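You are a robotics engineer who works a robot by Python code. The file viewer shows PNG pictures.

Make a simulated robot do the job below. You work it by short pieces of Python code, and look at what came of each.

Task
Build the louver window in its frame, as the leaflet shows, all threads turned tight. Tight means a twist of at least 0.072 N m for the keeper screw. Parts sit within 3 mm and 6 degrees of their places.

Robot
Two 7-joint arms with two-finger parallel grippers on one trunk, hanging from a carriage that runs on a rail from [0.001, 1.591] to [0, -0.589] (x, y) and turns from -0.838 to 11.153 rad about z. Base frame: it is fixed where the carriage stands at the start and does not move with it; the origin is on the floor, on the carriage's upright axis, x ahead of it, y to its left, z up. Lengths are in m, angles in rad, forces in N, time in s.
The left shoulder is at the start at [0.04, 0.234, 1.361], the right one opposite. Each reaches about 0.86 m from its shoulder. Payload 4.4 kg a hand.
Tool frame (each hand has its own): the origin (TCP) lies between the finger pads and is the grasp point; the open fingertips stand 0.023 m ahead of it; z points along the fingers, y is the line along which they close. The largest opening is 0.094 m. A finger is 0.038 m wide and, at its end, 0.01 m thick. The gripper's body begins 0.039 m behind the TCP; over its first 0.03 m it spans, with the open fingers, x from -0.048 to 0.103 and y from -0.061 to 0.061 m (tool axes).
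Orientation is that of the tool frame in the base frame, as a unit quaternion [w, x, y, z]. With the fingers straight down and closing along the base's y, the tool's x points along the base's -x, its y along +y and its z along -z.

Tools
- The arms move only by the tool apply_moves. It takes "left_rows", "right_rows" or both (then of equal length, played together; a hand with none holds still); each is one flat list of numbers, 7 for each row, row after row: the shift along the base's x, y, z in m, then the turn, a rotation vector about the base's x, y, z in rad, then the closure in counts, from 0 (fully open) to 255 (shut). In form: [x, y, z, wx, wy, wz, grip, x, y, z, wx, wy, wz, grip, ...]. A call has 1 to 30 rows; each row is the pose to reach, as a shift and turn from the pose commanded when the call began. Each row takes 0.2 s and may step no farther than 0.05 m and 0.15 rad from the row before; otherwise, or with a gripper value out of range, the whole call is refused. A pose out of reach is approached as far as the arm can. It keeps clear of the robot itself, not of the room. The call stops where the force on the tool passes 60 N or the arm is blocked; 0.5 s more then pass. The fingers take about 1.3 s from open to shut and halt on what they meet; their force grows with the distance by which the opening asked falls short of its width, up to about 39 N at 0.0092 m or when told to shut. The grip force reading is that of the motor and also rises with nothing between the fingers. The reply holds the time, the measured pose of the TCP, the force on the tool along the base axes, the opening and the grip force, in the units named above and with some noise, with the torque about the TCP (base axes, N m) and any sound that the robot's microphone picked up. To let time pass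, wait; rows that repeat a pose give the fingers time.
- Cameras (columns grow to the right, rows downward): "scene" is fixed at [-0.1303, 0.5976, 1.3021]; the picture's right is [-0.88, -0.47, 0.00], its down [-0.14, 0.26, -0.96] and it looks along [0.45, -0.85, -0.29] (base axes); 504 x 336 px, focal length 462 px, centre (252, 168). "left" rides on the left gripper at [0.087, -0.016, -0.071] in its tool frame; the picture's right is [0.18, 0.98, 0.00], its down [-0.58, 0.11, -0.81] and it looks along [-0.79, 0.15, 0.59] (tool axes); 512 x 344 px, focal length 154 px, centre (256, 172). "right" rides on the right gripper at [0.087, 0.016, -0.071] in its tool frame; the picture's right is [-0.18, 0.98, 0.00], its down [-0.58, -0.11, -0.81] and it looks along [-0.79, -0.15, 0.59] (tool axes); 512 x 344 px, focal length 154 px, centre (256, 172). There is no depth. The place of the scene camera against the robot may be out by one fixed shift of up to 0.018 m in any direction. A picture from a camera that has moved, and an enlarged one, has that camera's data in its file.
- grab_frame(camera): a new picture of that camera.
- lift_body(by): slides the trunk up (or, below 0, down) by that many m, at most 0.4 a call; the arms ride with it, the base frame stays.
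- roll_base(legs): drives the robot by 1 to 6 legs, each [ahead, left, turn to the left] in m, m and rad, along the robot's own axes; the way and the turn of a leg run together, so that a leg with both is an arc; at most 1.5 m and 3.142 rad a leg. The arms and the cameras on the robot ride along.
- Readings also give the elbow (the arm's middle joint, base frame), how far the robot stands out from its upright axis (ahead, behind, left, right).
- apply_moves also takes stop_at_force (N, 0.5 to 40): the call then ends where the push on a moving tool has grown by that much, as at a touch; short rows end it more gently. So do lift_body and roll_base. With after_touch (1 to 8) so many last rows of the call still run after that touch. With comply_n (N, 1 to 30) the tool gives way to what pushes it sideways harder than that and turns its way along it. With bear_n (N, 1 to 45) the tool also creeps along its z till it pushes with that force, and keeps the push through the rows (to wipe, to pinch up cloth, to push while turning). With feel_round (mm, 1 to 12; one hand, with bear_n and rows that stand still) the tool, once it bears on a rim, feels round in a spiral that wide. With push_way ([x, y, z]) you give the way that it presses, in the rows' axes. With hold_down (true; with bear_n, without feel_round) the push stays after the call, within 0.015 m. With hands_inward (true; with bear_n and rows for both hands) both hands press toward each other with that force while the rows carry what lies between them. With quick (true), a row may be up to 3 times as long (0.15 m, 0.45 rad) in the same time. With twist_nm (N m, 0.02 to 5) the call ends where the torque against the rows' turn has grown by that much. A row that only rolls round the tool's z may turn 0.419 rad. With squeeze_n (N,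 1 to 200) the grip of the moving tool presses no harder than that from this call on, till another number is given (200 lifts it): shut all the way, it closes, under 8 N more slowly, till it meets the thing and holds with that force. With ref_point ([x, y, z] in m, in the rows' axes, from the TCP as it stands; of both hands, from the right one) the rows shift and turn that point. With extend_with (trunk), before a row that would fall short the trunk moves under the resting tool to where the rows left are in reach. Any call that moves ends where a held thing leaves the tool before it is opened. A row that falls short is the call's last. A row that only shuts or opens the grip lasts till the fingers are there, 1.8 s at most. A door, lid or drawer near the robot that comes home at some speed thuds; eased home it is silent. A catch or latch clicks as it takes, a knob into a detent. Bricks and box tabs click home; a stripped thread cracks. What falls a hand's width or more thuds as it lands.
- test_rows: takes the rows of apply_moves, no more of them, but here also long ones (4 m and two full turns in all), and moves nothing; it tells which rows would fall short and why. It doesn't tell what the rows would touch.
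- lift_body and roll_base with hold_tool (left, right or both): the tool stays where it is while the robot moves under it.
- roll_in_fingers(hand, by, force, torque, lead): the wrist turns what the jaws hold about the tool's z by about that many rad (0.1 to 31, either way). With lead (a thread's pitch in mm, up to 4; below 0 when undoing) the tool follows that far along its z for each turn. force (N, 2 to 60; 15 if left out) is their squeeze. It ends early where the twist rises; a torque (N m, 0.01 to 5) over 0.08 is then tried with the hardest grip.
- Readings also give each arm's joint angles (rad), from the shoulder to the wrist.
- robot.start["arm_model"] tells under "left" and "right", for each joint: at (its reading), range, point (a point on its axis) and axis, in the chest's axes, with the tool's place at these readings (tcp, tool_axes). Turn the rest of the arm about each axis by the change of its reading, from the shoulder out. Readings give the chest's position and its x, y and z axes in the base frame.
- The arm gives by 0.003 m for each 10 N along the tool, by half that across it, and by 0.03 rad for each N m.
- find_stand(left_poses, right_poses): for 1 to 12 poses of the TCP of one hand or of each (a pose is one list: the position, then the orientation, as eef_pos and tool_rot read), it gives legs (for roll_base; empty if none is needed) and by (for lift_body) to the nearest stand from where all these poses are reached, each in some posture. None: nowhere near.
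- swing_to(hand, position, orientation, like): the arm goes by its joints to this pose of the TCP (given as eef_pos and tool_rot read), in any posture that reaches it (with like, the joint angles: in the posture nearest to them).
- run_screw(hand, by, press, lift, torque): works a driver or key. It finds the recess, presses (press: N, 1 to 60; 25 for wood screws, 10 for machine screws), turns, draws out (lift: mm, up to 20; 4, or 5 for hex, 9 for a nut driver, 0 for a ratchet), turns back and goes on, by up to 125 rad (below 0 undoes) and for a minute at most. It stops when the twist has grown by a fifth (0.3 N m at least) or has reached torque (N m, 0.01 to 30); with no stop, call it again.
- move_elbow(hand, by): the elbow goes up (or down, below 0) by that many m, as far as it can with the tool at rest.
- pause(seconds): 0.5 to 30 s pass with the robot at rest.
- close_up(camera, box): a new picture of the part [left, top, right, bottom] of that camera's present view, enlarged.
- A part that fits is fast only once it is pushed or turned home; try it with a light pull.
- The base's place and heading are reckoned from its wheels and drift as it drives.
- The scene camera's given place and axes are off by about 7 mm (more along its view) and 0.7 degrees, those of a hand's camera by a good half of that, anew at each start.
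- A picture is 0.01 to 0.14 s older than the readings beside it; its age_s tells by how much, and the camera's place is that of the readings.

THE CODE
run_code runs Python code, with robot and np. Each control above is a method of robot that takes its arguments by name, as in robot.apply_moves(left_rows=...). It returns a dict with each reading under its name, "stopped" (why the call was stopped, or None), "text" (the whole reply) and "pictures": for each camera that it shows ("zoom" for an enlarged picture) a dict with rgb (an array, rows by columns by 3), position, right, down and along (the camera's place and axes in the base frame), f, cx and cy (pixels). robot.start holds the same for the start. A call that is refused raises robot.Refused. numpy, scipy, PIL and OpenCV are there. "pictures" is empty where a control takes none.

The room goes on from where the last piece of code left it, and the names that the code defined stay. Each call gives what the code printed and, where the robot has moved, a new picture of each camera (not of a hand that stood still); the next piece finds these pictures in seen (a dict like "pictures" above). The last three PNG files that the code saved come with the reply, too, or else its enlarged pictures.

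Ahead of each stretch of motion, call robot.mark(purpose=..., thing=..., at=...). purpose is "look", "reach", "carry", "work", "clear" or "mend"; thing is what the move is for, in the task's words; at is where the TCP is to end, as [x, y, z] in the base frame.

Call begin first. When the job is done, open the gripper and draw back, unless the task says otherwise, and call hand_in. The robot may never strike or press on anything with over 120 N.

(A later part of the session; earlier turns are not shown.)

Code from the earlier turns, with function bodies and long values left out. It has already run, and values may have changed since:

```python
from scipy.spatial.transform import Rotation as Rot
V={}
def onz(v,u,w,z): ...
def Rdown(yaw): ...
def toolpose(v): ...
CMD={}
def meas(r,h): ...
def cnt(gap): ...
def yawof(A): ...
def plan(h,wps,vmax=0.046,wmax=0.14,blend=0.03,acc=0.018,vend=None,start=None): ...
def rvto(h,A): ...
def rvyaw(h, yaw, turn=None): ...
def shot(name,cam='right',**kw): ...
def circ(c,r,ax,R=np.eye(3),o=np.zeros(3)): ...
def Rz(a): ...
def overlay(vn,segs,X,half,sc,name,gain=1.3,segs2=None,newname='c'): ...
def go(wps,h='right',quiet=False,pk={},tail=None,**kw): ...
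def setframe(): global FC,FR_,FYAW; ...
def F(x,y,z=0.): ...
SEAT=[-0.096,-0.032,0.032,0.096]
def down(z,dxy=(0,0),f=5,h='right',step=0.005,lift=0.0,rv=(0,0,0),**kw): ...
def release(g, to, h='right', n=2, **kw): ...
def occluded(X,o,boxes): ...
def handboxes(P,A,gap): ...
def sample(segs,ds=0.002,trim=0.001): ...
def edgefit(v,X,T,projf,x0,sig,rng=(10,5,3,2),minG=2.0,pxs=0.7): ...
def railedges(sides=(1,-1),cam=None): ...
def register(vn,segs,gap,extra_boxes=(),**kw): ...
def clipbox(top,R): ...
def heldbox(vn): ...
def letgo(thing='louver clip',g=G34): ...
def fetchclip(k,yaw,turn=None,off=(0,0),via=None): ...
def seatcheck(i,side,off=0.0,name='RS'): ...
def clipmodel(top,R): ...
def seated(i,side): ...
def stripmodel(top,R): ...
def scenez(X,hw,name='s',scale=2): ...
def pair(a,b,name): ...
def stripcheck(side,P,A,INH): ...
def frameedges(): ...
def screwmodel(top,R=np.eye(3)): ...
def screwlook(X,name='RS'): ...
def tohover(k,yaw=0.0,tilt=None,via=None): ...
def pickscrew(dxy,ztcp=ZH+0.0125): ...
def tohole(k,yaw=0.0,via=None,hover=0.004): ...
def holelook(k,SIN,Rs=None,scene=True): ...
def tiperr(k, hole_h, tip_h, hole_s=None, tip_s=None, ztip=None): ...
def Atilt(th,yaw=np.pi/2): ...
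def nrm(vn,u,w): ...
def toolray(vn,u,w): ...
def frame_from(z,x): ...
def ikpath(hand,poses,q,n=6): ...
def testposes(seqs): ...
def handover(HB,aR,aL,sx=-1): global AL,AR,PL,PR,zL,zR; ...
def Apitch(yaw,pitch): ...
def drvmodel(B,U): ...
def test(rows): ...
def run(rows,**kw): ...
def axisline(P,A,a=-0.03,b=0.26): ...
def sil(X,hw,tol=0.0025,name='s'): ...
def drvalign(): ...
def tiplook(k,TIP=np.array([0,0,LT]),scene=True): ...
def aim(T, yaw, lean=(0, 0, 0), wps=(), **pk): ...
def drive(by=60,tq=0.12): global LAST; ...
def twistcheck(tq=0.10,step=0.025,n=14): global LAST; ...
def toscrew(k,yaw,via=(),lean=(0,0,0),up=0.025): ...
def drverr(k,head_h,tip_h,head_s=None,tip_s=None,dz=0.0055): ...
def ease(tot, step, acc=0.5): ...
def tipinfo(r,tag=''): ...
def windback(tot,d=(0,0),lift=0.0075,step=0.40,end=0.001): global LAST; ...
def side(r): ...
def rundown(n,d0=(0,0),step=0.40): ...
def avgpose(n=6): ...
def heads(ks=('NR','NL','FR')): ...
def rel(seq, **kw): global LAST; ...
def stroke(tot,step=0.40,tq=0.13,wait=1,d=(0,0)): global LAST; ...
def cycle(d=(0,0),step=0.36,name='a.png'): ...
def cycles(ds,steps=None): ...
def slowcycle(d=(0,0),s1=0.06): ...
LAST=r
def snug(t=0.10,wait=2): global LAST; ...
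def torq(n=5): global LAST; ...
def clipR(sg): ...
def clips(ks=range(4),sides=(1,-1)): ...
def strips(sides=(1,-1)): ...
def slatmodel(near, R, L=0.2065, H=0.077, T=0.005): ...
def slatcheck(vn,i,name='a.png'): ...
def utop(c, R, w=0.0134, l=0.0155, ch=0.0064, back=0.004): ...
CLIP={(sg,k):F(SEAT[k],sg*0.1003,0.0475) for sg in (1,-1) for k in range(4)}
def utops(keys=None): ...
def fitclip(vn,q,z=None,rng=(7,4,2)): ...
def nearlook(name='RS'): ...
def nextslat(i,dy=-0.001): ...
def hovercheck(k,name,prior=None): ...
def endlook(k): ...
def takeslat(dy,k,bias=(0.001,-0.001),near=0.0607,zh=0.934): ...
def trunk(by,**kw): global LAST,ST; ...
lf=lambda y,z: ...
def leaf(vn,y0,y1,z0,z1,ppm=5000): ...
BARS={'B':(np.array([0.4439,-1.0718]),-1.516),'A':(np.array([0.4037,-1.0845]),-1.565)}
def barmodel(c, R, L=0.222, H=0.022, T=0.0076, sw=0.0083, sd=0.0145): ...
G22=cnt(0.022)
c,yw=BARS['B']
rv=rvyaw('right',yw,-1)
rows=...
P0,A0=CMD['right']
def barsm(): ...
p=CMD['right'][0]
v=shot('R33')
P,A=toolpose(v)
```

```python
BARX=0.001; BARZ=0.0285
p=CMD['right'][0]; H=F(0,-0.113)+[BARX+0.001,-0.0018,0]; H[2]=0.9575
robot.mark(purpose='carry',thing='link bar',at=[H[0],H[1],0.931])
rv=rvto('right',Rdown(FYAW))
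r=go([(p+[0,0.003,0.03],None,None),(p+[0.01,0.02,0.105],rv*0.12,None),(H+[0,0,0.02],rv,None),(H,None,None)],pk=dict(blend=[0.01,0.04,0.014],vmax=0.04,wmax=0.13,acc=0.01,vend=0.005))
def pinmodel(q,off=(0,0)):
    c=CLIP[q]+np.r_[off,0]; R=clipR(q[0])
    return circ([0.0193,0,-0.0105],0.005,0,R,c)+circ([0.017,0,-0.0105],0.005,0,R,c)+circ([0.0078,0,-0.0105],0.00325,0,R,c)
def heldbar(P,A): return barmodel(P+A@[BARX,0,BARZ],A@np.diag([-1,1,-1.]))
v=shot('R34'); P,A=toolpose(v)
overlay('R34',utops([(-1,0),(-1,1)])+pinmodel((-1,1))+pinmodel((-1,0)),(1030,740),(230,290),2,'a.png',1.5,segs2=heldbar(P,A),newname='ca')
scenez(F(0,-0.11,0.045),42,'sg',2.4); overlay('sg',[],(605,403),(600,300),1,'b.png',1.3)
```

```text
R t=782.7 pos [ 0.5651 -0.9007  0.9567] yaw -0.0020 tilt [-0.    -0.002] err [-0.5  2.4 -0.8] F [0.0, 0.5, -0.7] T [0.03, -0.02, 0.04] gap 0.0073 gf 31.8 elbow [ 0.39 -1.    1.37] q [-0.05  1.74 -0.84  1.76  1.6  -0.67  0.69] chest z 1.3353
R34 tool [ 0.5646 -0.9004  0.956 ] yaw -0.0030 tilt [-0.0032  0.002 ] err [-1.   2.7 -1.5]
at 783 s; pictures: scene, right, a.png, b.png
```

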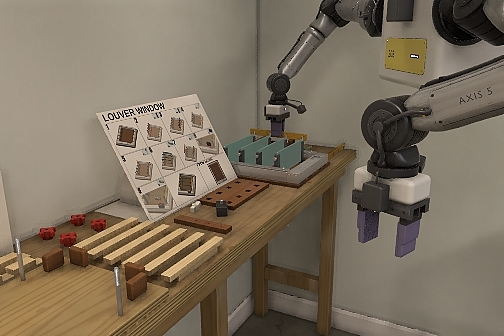

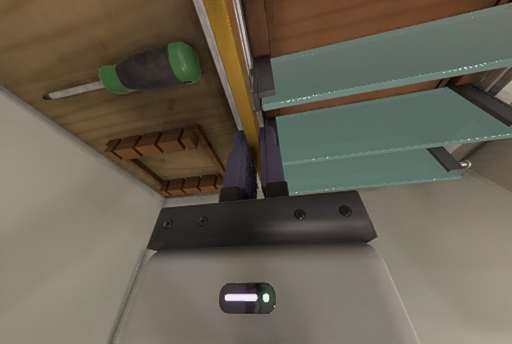

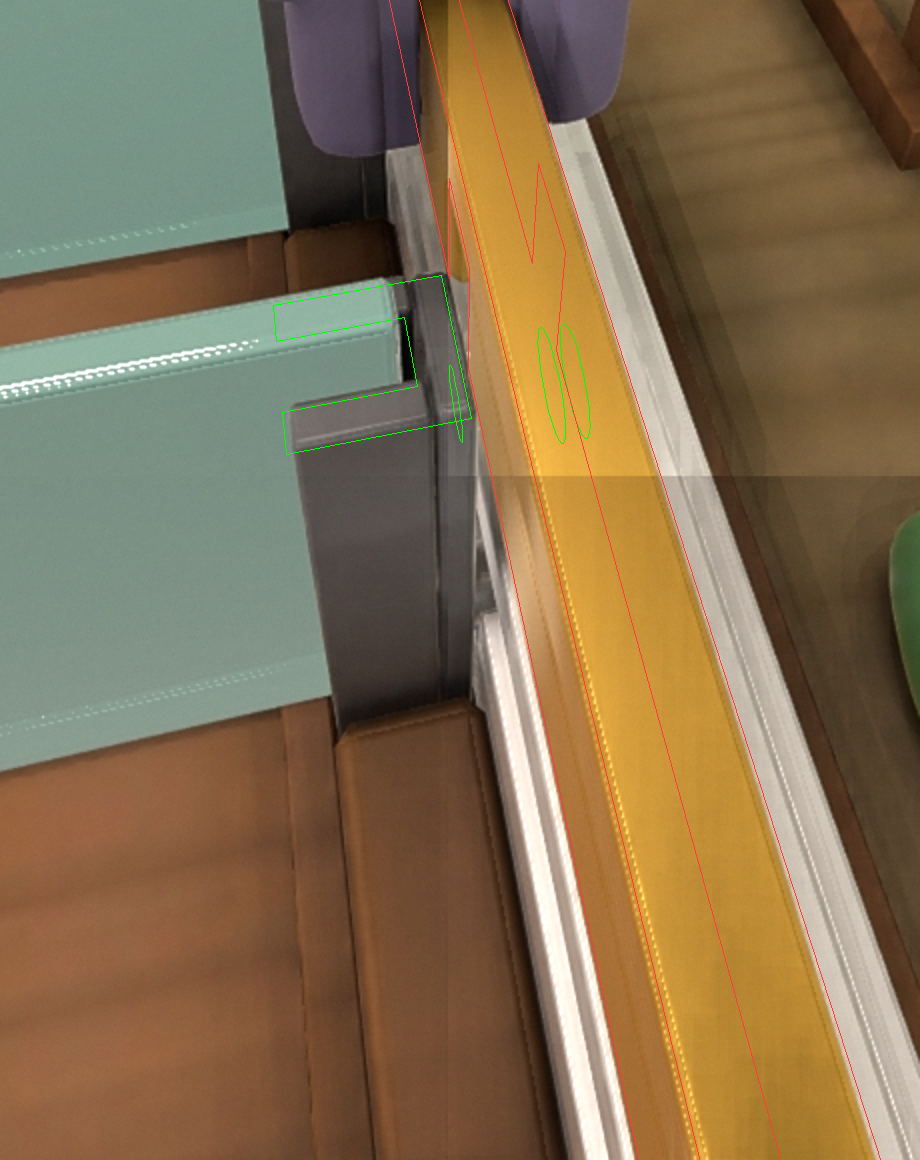

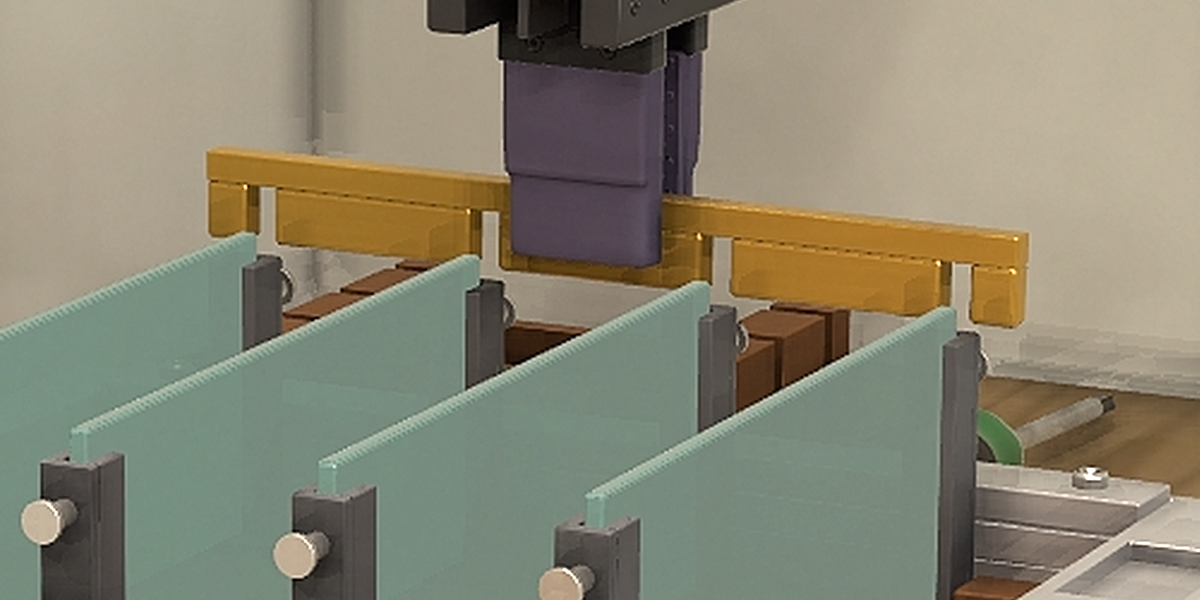

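```python
z=CMD['right'][0][2]
rows=[[0.0004,-0.0018,-0.001],[0.0004,-0.0018,-0.0045],[0.0004,-0.0016,-0.0068],[0.0004,-0.0003,-0.0072],[0.0004,-0.0002,-0.009],[0.0004,-0.0002,-0.012],[0.0004,-0.0003,-0.015]]
r=run({'right':np.array([x+[0,0,0,255] for x in rows])},stop_at_force=4)
def barlook(sg,name):
    v=shot(name,cols=[1,2]); P,A=toolpose(v)
    overlay(name,utops([(sg,1)])+pinmodel((sg,1)),(518,700),(150,170),3,'a.png',1.5,segs2=heldbar(P,A),newname='ca')
    scenez(F(0,sg*0.11,0.04),42,'sg',2.4); overlay('sg',[],(605,403),(600,300),1,'b.png',1.3)
barlook(-1,'R35')
```

```text
R t=784.5 pos [ 0.565  -0.9019  0.9427] yaw -0.0020 tilt [-0.    -0.002] err [-1.   1.5  0.2] F [-0.6, 0.3, -0.7] T [-0.03, -0.01, -0.02] gap 0.0073 gf 31.6 elbow [ 0.39 -1.01  1.36] q [-0.05  1.7  -0.84  1.73  1.58 -0.67  0.69] chest z 1.3353
R35 tool [ 0.5659 -0.9014  0.9421] yaw -0.0036 tilt [-0.0029 -0.0009] err [-0.1  2.  -0.4]
at 784 s; pictures: scene, right, a.png, b.png
```

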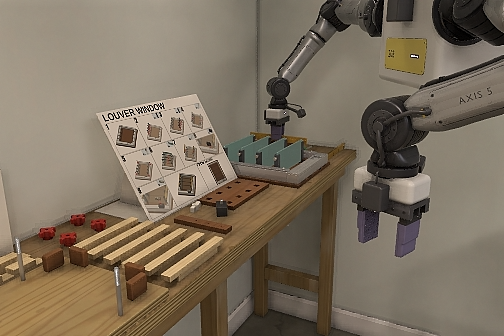

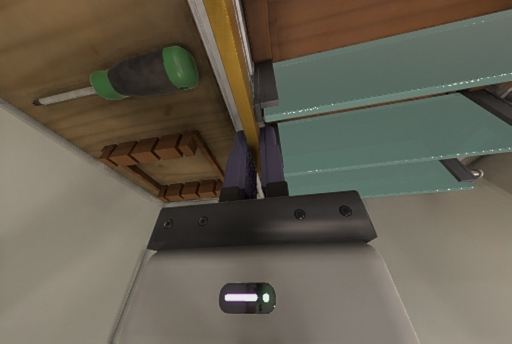

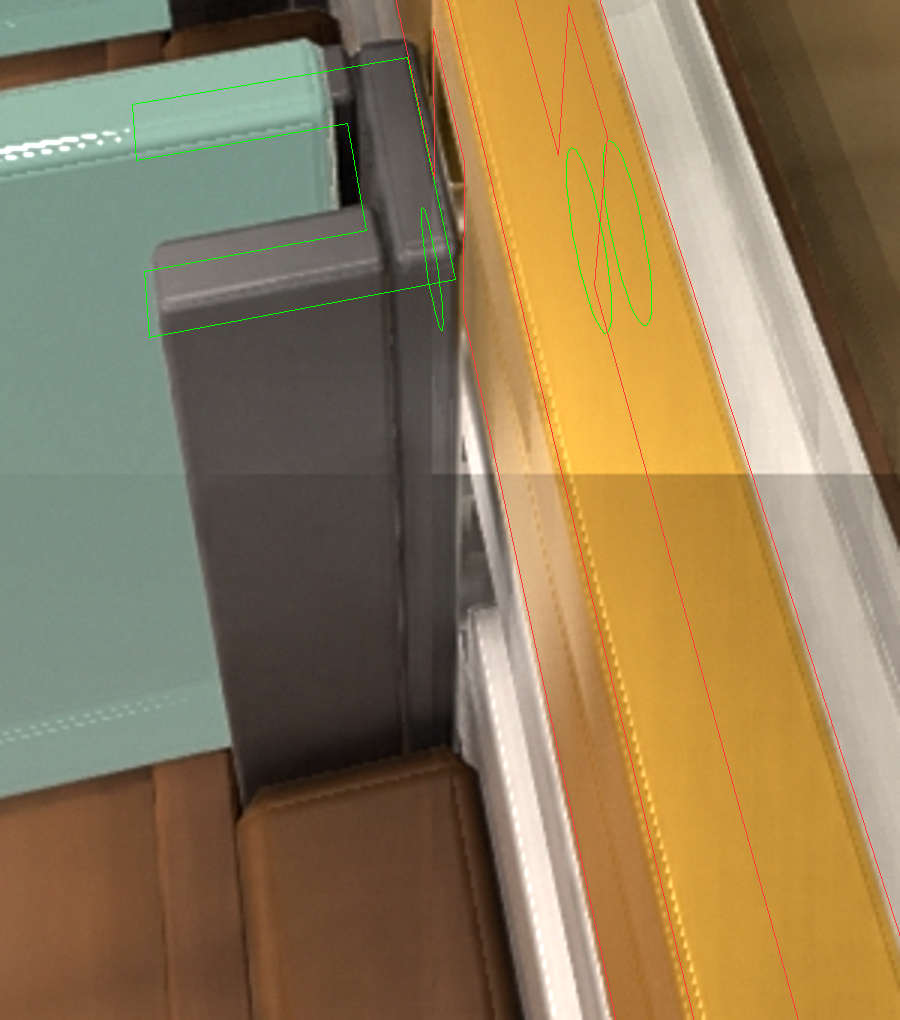

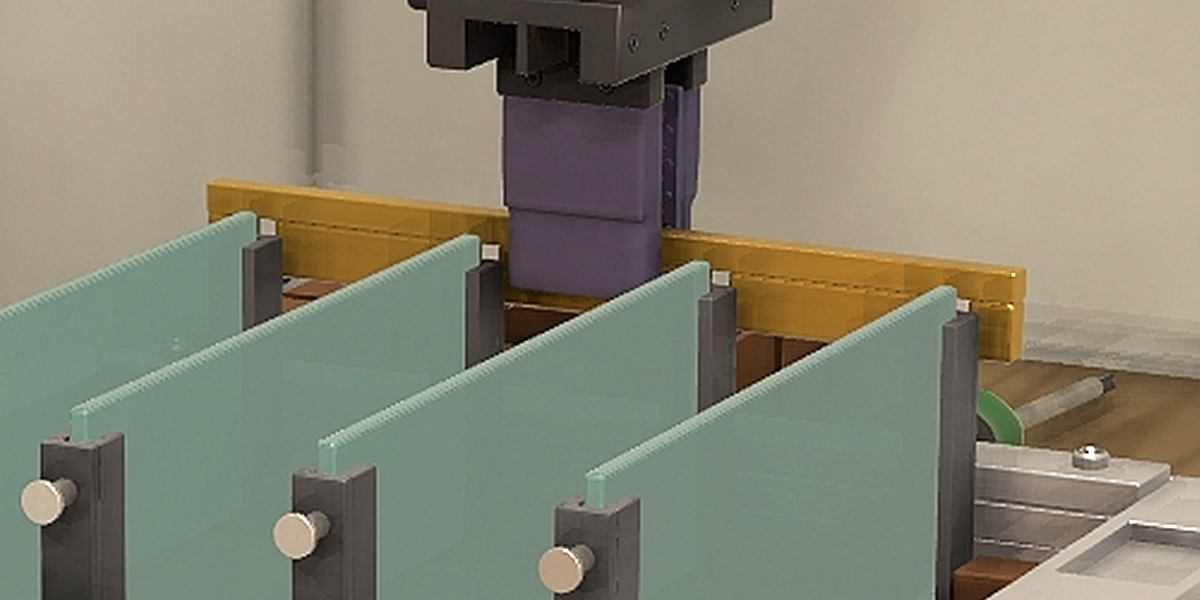

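```python
r=down(0.926,(0,0),f=6,step=0.003)
barlook(-1,'R35')
```

```text
R t=786.3 pos [ 0.5651 -0.8998  0.9307] yaw -0.0020 tilt [-0.004  0.006] err [-0.9  3.6 -0. ] F [0.2, -1.2, 1.2] T [-0.01, 0.05, -0.03] gap 0.0073 gf 31.8 elbow [ 0.39 -1.01  1.35] q [-0.06  1.67 -0.83  1.71  1.56 -0.69  0.69] chest z 1.3353
   > stopped in row 6 (right hand): the force on the tool changed by as much as was asked; the commanded pose now lies on the row's line, as far along as the tool got
R35 tool [ 0.5647 -0.9015  0.9315] yaw -0.0023 tilt [-0.002   0.0051] err [-1.3  1.9  0.8]
at 786 s; pictures: scene, right, a.png, b.png
```

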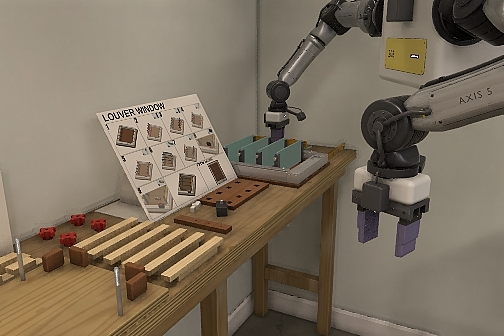

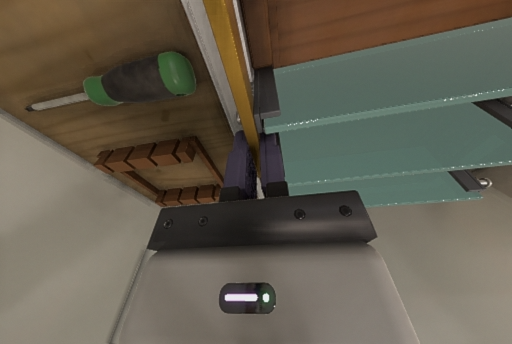

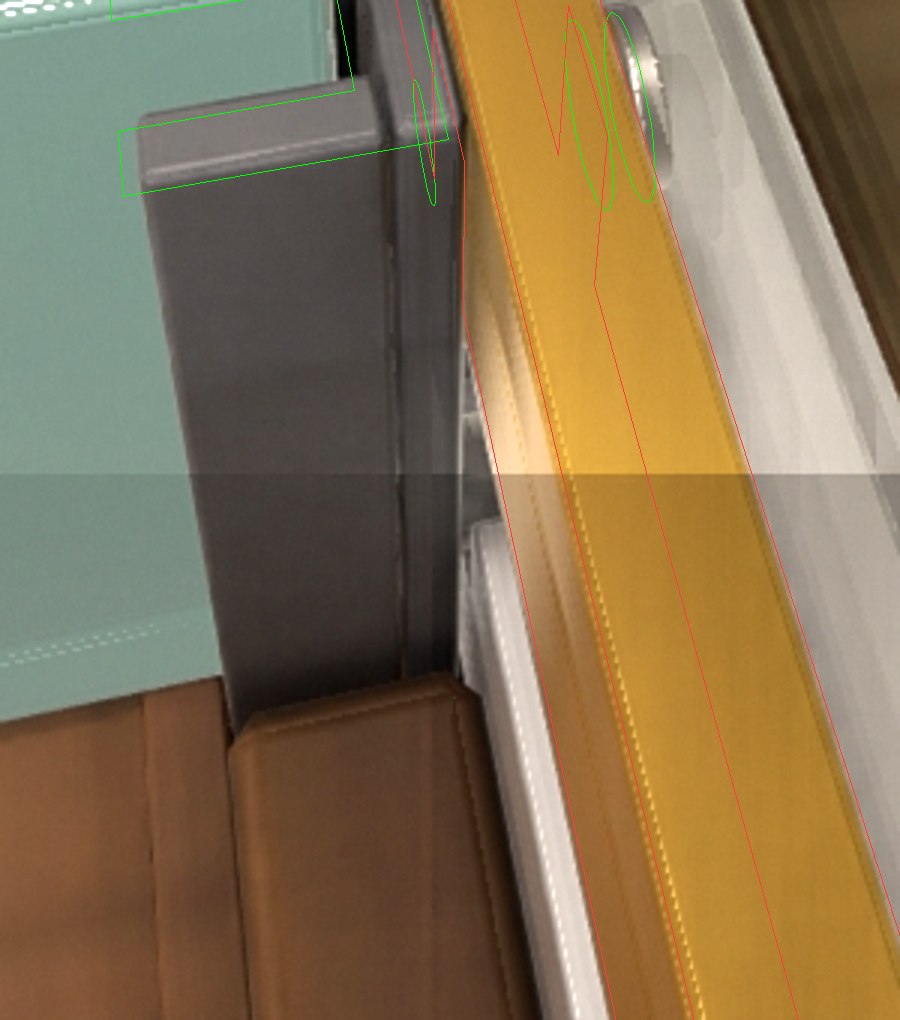

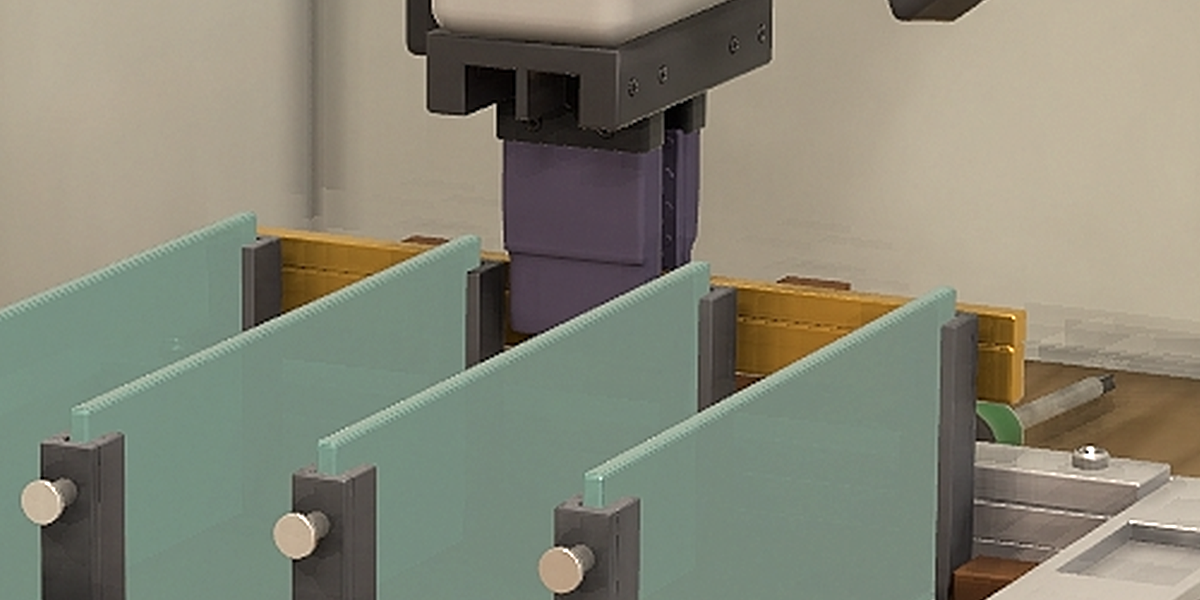

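```python
r=letgo('link bar',G22); p=CMD['right'][0]
c,yw=BARS['A']; P=np.r_[c+[0.0003,-0.002],0.8692]; rv=rvto('right',Rdown(yw))
robot.mark(purpose='reach',thing='link bar',at=list(P))
r=go([(p+[0,0,0.05],None,None),(P+[0.01,0.02,0.085],rv,None),(P+[0,0,0.035],None,None),(P,None,None)],pk=dict(blend=[0.014,0.03,0.02],vmax=0.042,wmax=0.14,acc=0.012,vend=0.006))
v=shot('R36')
P,A=toolpose(v); overlay('R36',barmodel(np.r_[P[:2],0.8405],Rz(yawof(A))),(1100,650),(200,380),1.5,'a.png',1.5,newname='ca')
```

```text
R t=791.2 pos [ 0.4044 -1.0844  0.8679] yaw -1.5595 tilt [0.0028 0.    ] err [ 0.4  2.1 -1.3] F [-0.8, 0.3, 0.1] T [0.01, -0.01, 0.01] gap 0.0214 gf 0.0 elbow [ 0.35 -1.03  1.35] q [ 0.6   1.72 -2.09  1.57  2.57 -0.15  1.07] chest z 1.3353
R36 tool [ 0.404  -1.0837  0.8684] yaw -1.5584 tilt [0.0031 0.003 ] err [-0.   2.8 -0.8]
at 791 s; pictures: scene, right, a.png
```

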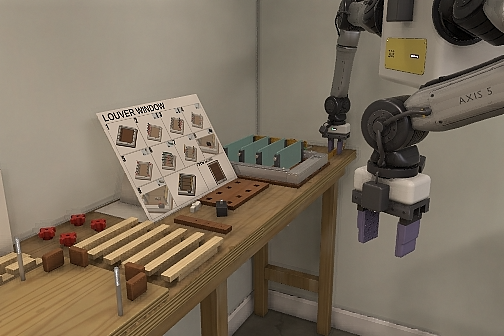

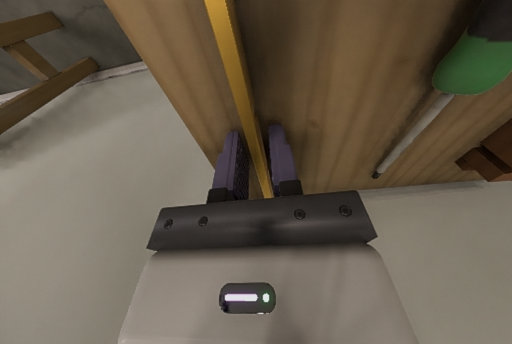

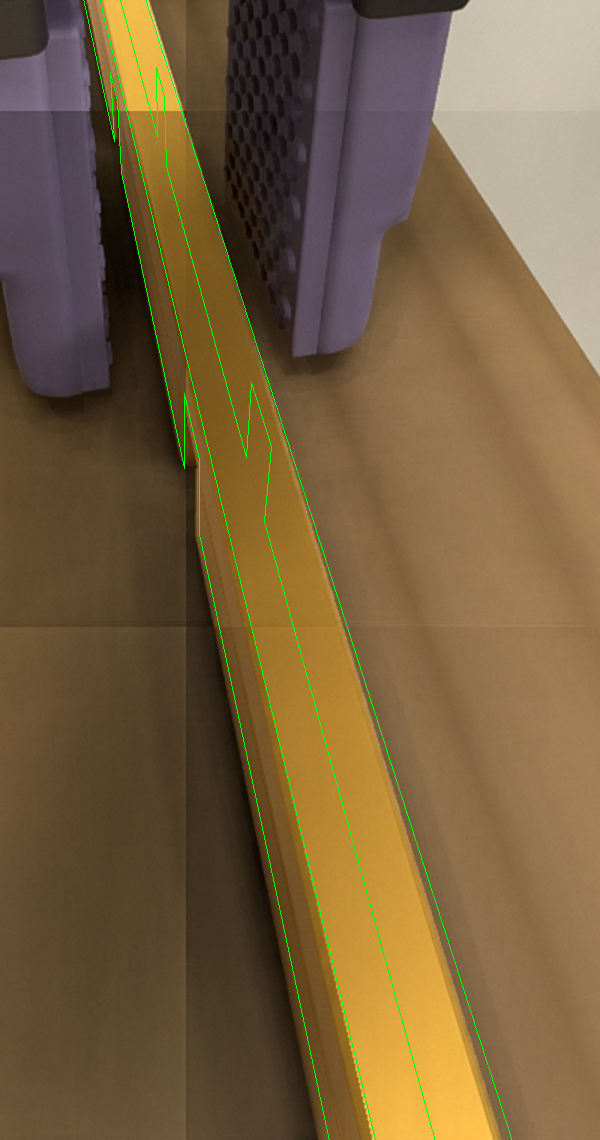

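```python
r=run({'right':np.array([[0.0003,0,0,0,0,0,255]])},squeeze_n=30)
assert 0.005<r['right_finger_gap']<0.009
BARX=-0.0002; BARZ=0.028
p=CMD['right'][0]; H=F(0,0.1135)+[BARX+0.0008,-0.0008,0]; H[2]=0.957
robot.mark(purpose='carry',thing='link bar',at=[H[0],H[1],0.931])
rv=rvto('right',Rdown(FYAW))
r=go([(p+[0,0.004,0.03],None,None),(p+[0.01,0.03,0.115],rv*0.1,None),(H+[-0.005,-0.03,0.026],rv,None),(H+[0,0,0.024],None,None),(H,None,None)],pk=dict(blend=[0.01,0.04,0.02,0.012],vmax=0.042,wmax=0.13,acc=0.01,vend=0.005))
barlook(1,'R37')
```

```text
R t=792.2 pos [ 0.4044 -1.0845  0.868 ] yaw -1.5680 tilt [0.0014 0.0014] err [ 0.1  2.  -1.2] F [0.3, 0.0, 0.0] T [0.14, -0.01, -0.02] gap 0.0077 gf 31.4 elbow [ 0.35 -1.03  1.35] q [ 0.6   1.72 -2.09  1.57  2.57 -0.15  1.07] chest z 1.3353
R t=794.0 pos [ 0.4267 -1.0236  0.9868] yaw -1.2698 tilt [-0.0032  0.0024] err [-1.2  0.1  3. ] F [0.3, -0.5, -0.5] T [-0.02, 0.04, -0.01] gap 0.0001 gf 30.0 elbow [ 0.35 -1.    1.47] q [ 0.04  2.01 -1.46  1.93  2.12 -0.16  1.35] chest z 1.3341
   > stopped in row 7 (right hand): the held thing left the tool; the commanded pose is now the measured one
R37 tool [ 0.4285 -1.0231  0.986 ] yaw -1.2718 tilt [-0.002  -0.0028] err [0.6 0.6 2.2]
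at 794 s; pictures: scene, right, a.png, b.png
```

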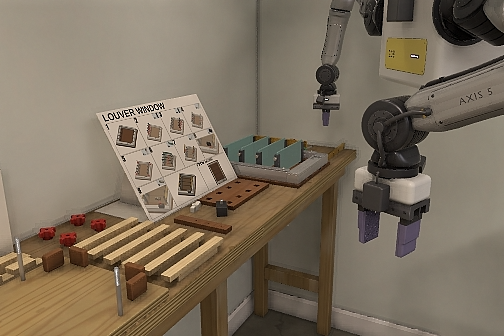

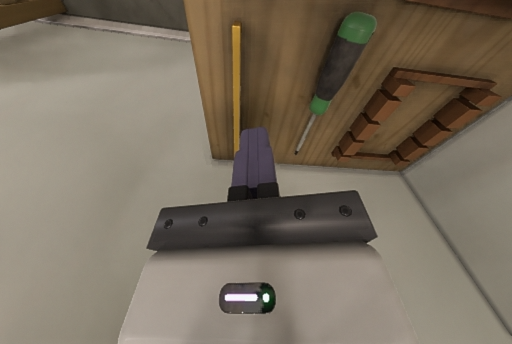

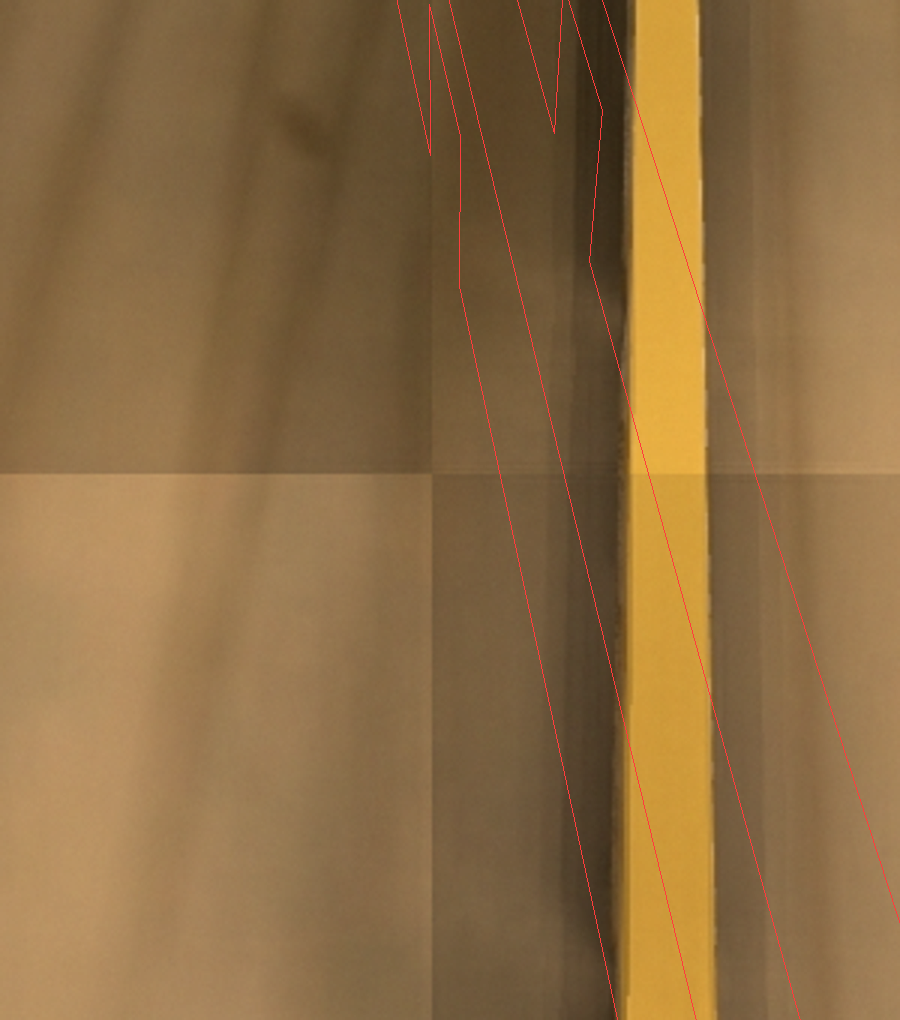

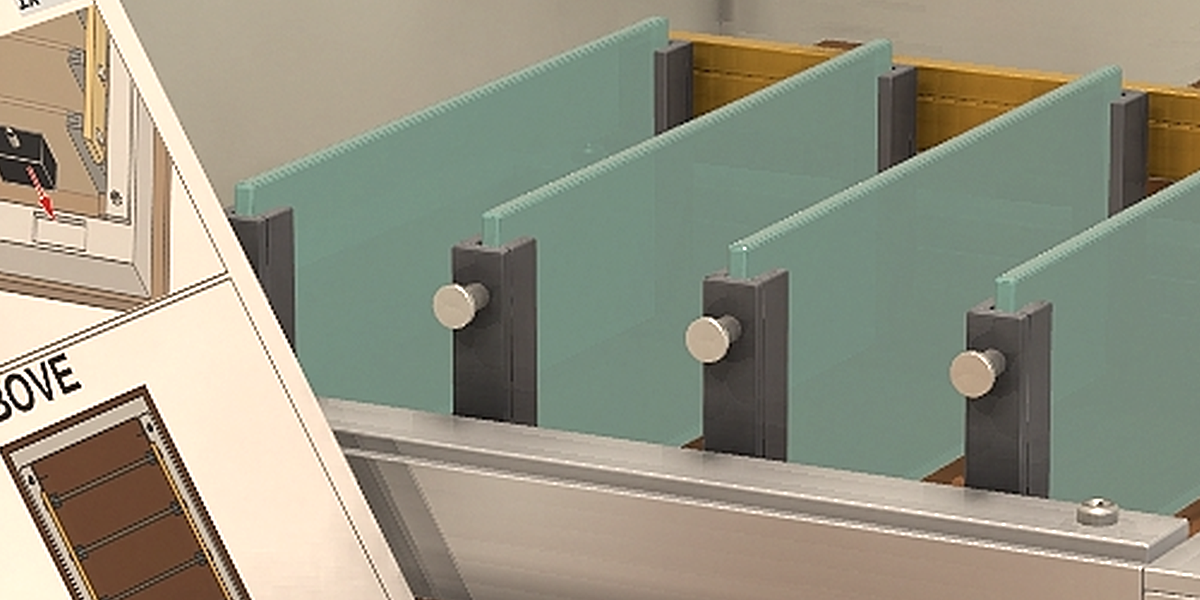

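```python
print(LAST['text'][-700:])
v=shot('R38')
overlay('R38',barmodel(np.r_[BARS['A'][0],0.8405],Rz(BARS['A'][1])),(1090,680),(160,330),1.8,'a.png',1.3,newname='ca')
v=scenez(np.array([0.41,-1.13,0.855]),16,'cb',2.4); overlay('cb',barmodel(np.r_[BARS['A'][0],0.8405],Rz(BARS['A'][1]))[:1],(605,403),(600,400),1,'b.png',1.4)
```

```text
ght_tool_rot: [0.0, 0.593, 0.805, -0.002]
right_force: [0.3, -0.5, -0.5]
right_ft_torque: [-0.02, 0.04, -0.01]
right_finger_gap: 0.0001
right_gripper_force: 30.0
right_joint angles: [0.037, 2.012, -1.459, 1.927, 2.122, -0.162, 1.347]
right_elbow: [0.3535, -1.0031, 1.467]
right joints allow a turn about the tool's z of: [2.269, -4.538]
trunk travel left (down, up): [-0.551, 0.219]
robot x, y, heading: [0.0001, -0.5295, 0.583]
stands out: [0.321, 0.094, 0.68, 0.697]
chest position: [0.0007, -0.5332, 1.3341]
chest axes: [[0.8332, 0.553, 0.0008], [-0.553, 0.8332, 0.0], [-0.0007, -0.0004, 1.0]]
stopped in row 7 (right hand): the held thing left the tool; the commanded pose is now the measured one
R38 tool [ 0.4285 -1.0231  0.986 ] yaw -1.2718 tilt [-0.002  -0.0028] err [0.6 0.6 2.2]
at 794 s; pictures: a.png, b.png
```

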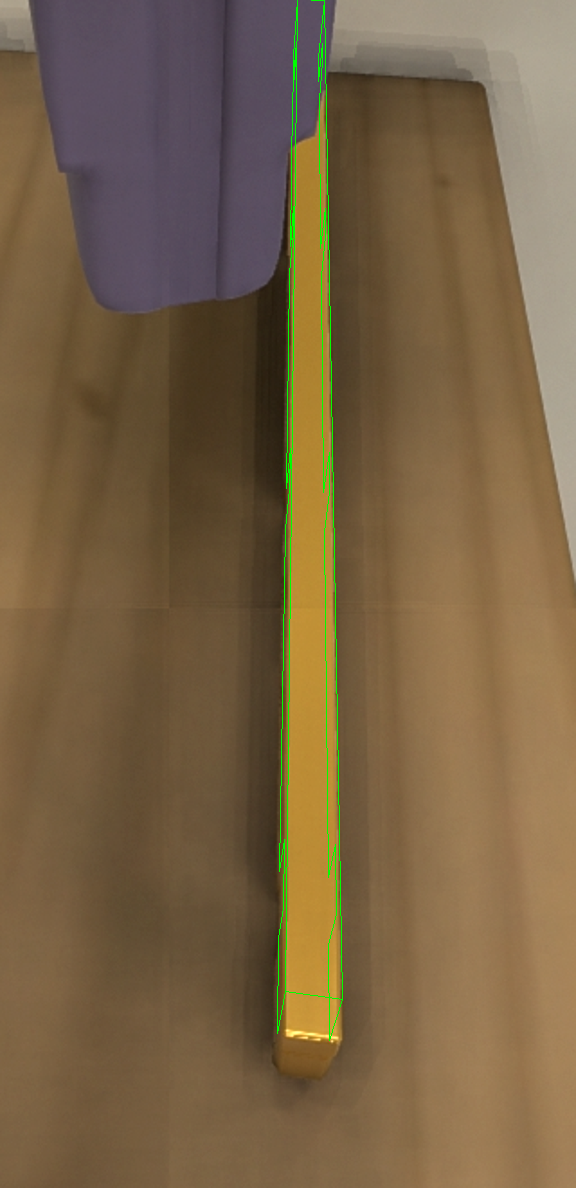

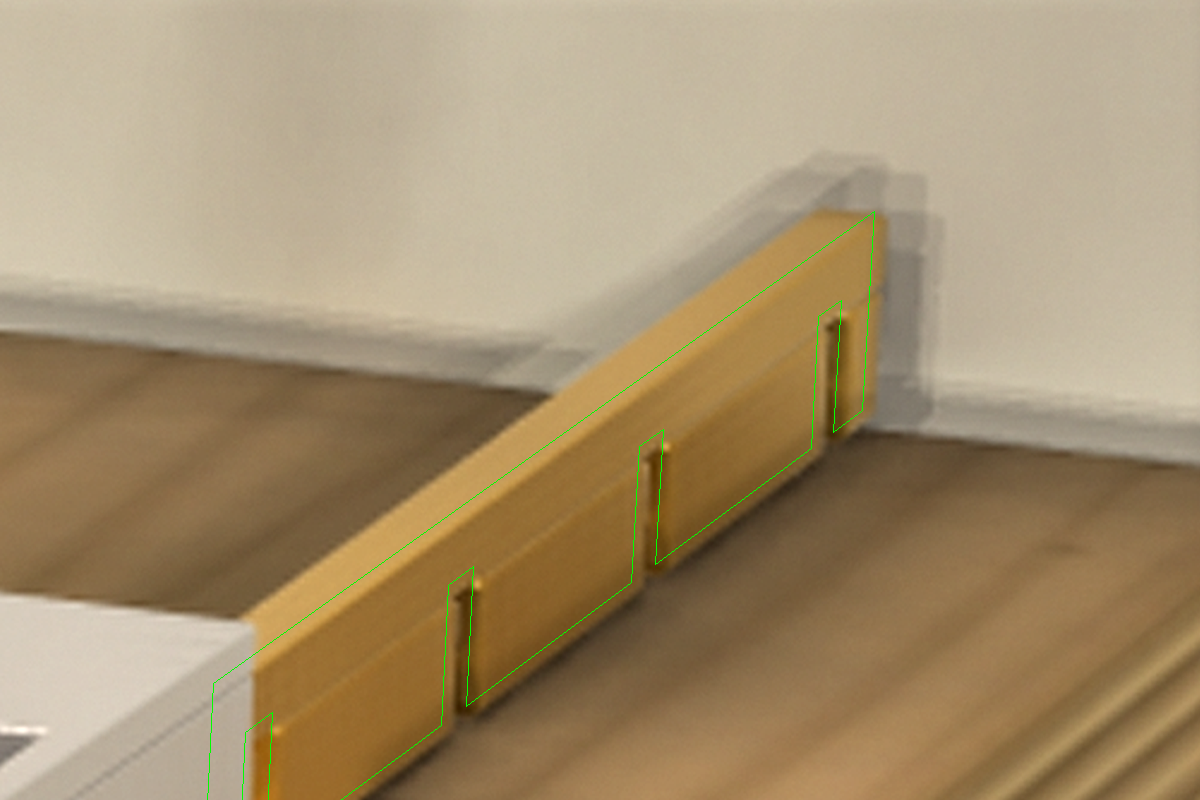

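```python
print('scene now',[onz('cb',*p,0.8405).round(4) for p in [(874,415),(835,437),(652,571),(466,712)]])
e=onz('ca',311,1036,0.8627); print('near end',e)
P=np.array([0.4040,-1.0845+0.003-0.002,0.8668]); p=CMD['right'][0]; rv=rvto('right',Rdown(-1.567))
robot.mark(purpose='mend',thing='link bar',at=list(P))
r=go([(P+[0,0,0.05],rv,G22),(P,None,None)],pk=dict(blend=0.025,vmax=0.035,wmax=0.12,acc=0.012,vend=0.005))
v=shot('R36')
P,A=toolpose(v); overlay('R36',barmodel(np.r_[P[:2],0.8405],Rz(yawof(A))),(1100,650),(200,380),1.5,'a.png',1.5,newname='ca')
scenez(P+[0,0,-0.01],14,'sg',2); V['sg']['im'].save('b.png')
```

```text
scene now [array([ 0.3998, -1.1951,  0.8405]), array([ 0.4006, -1.1837,  0.8405]), array([ 0.4005, -1.119 ,  0.8405]), array([ 0.3999, -1.0553,  0.8405])]
near end [ 0.4035 -0.9694  0.8627]
R t=796.0 pos [ 0.4035 -1.0829  0.8685] yaw -1.5595 tilt [-0.0042 -0.0014] err [-0.5  0.6  1.7] F [0.1, 0.1, 0.2] T [0.0, 0.03, 0.0] gap 0.0214 gf 0.0 elbow [ 0.35 -1.03  1.35] q [ 0.6   1.72 -2.09  1.57  2.52 -0.14  1.12] chest z 1.3345
R36 tool [ 0.4027 -1.0835  0.8688] yaw -1.5570 tilt [-0.0048  0.0015] err [-1.3  0.   2. ]
at 796 s; pictures: scene, right, a.png, b.png
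```

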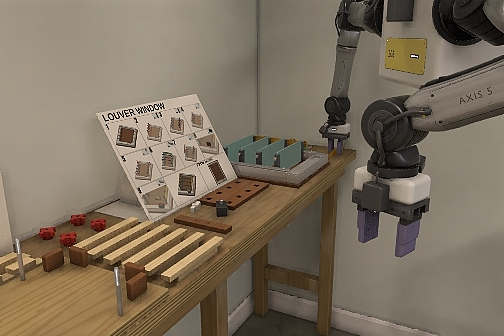

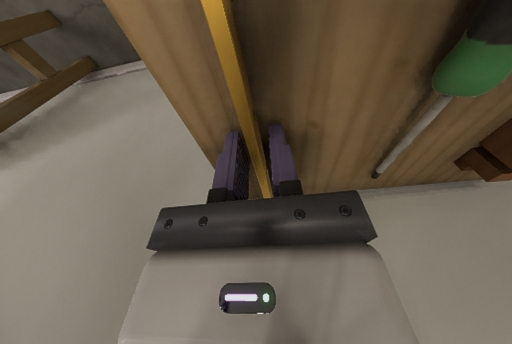

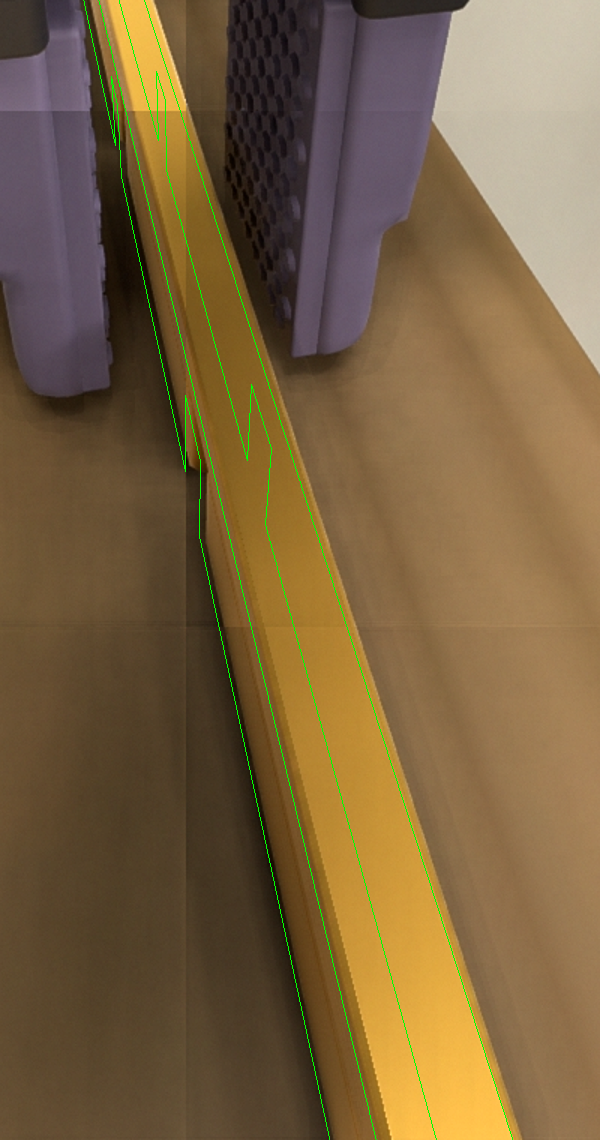

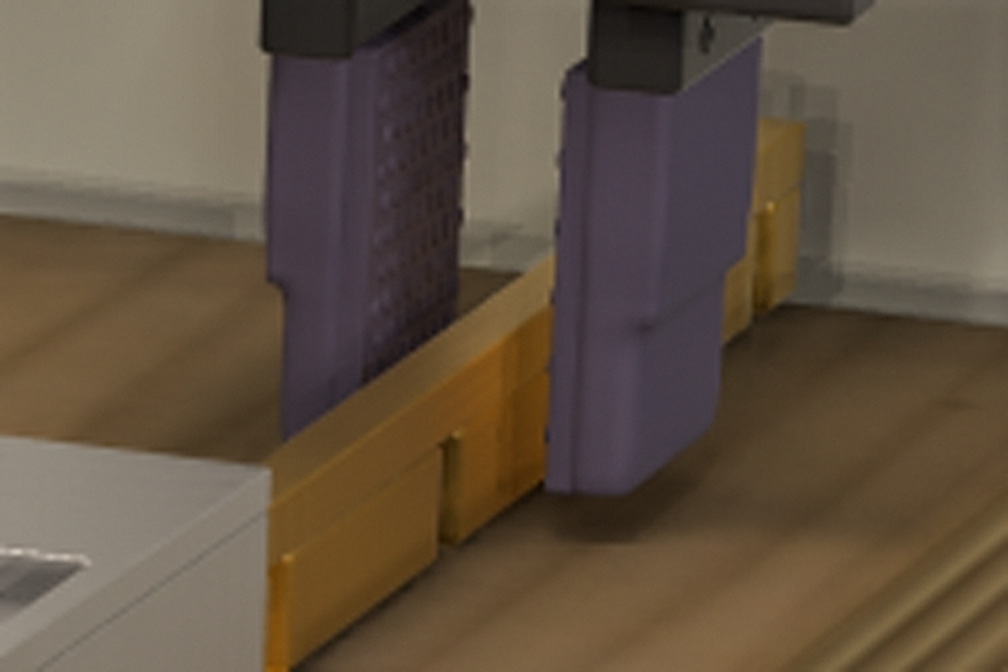

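```python
r=run({'right':np.array([[-0.0005,0,-0.002,0,0,-0.005,G22],[-0.0005,0,-0.002,0,0,-0.005,255]])},squeeze_n=200)
r=run({'right':np.array([[0,0.0007*i,0.002*i,0,0,0,255] for i in range(1,6)])},stop_at_force=8)
P,A=meas(r,'right'); scenez(P+[0,0,-0.01],20,'sg',2); V['sg']['im'].save('b.png')
v=shot('R39',cols=[1,2]); P,A=toolpose(v); BARZ=0.0265; overlay('R39',heldbar(P,A),(588,650),(200,380),1.5,'a.png',1.5,newname='ca')
```

```text
R t=797.0 pos [ 0.4025 -1.0838  0.8665] yaw -1.5651 tilt [-0.0042 -0.0014] err [-1.  -0.3  1.7] F [-0.4, -0.5, -0.3] T [-0.05, 0.03, 0.0] gap 0.0077 gf 39.1 elbow [ 0.35 -1.03  1.35] q [ 0.61  1.71 -2.11  1.57  2.54 -0.14  1.11] chest z 1.3345
R t=798.5 pos [ 0.4028 -1.0802  0.8752] yaw -1.5651 tilt [-0.0042 -0.0014] err [-0.7 -0.2  0.4] F [0.5, -0.7, -0.3] T [-0.03, 0.0, 0.04] gap 0.0077 gf 38.8 elbow [ 0.35 -1.04  1.36] q [ 0.53  1.74 -2.02  1.6   2.47 -0.14  1.17] chest z 1.3345
R39 tool [ 0.4026 -1.0787  0.8739] yaw -1.5666 tilt [-0.0012  0.0015] err [-0.9  1.3 -0.9]
at 798 s; pictures: scene, right, b.png, a.png
```

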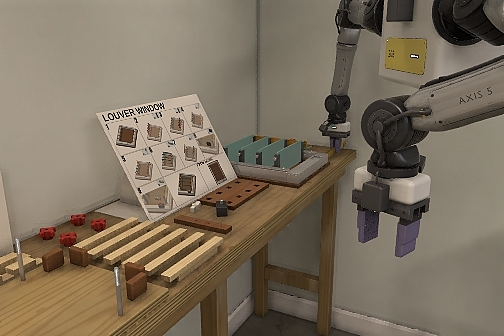

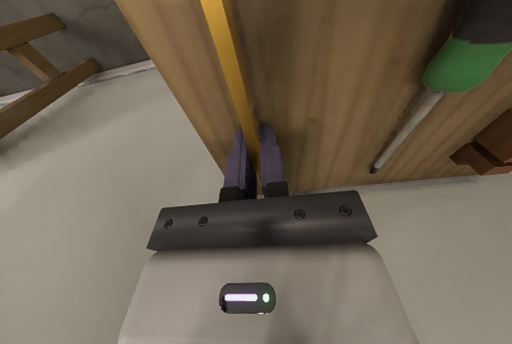

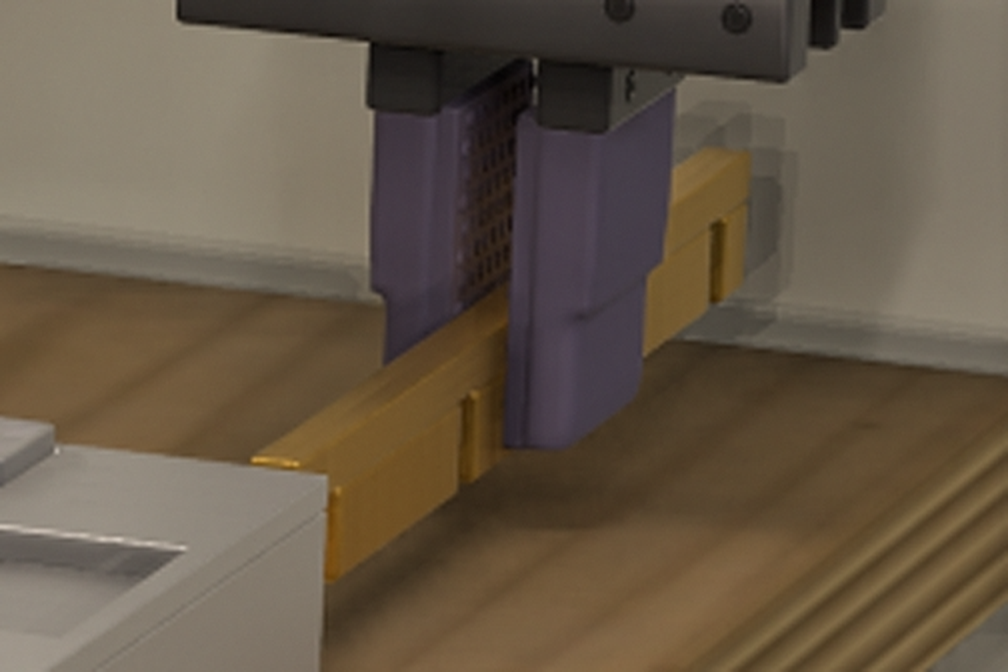

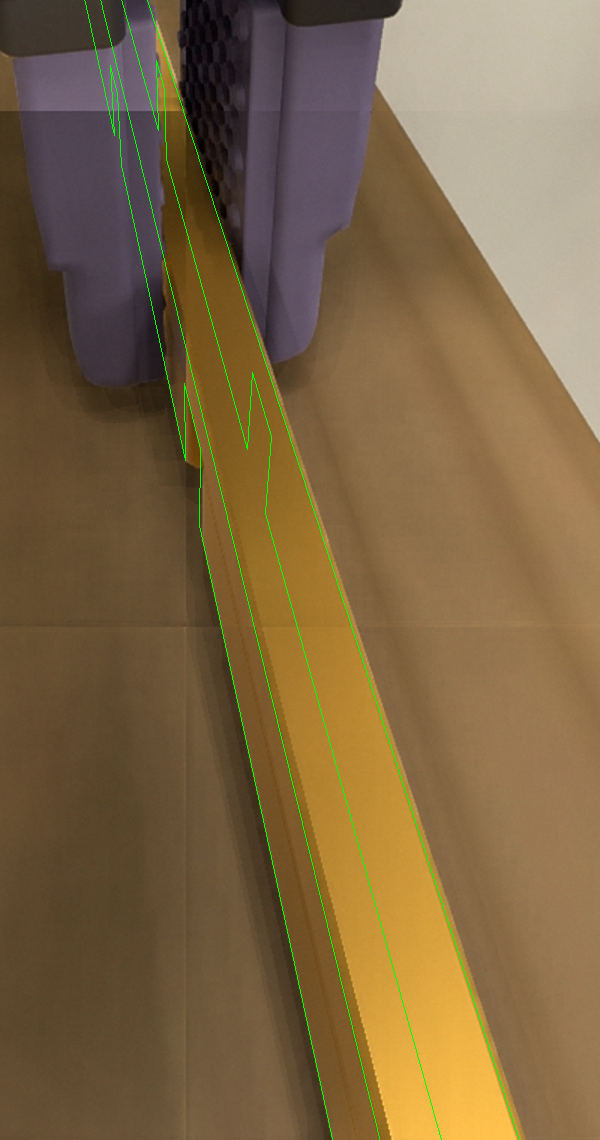

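```python
BARX=0.0; p=CMD['right'][0]; H=F(0,0.1135)+[BARX+0.0008,-0.0008,0]; H[2]=0.9555
robot.mark(purpose='carry',thing='link bar',at=[H[0],H[1],0.929])
rv=rvto('right',Rdown(FYAW))
r=go([(p+[0,0.006,0.04],None,None),(np.array([0.43,-1.02,0.978]),rv*0.35,None)],pk=dict(blend=0.03,vmax=0.03,wmax=0.11,acc=0.007,vend=0.01))
v=shot('R39',cols=[1,2]); P,A=toolpose(v); overlay('R39',heldbar(P,A),(588,650),(200,380),1.2,'a.png',1.5,newname='ca')
```

```text
R t=800.6 pos [ 0.4308 -1.0199  0.9801] yaw -1.0150 tilt [-0.0082 -0.0023] err [0.8 0.1 2.1] F [-0.4, -0.2, -1.3] T [0.0, 0.0, 0.01] gap 0.0077 gf 38.6 elbow [ 0.36 -1.    1.46] q [ 0.06  2.   -1.46  1.92  1.96 -0.18  1.25] chest z 1.3345
R39 tool [ 0.4309 -1.0196  0.9815] yaw -1.0141 tilt [-0.0073 -0.0027] err [0.9 0.4 3.5]
at 801 s; pictures: scene, right, a.png
```

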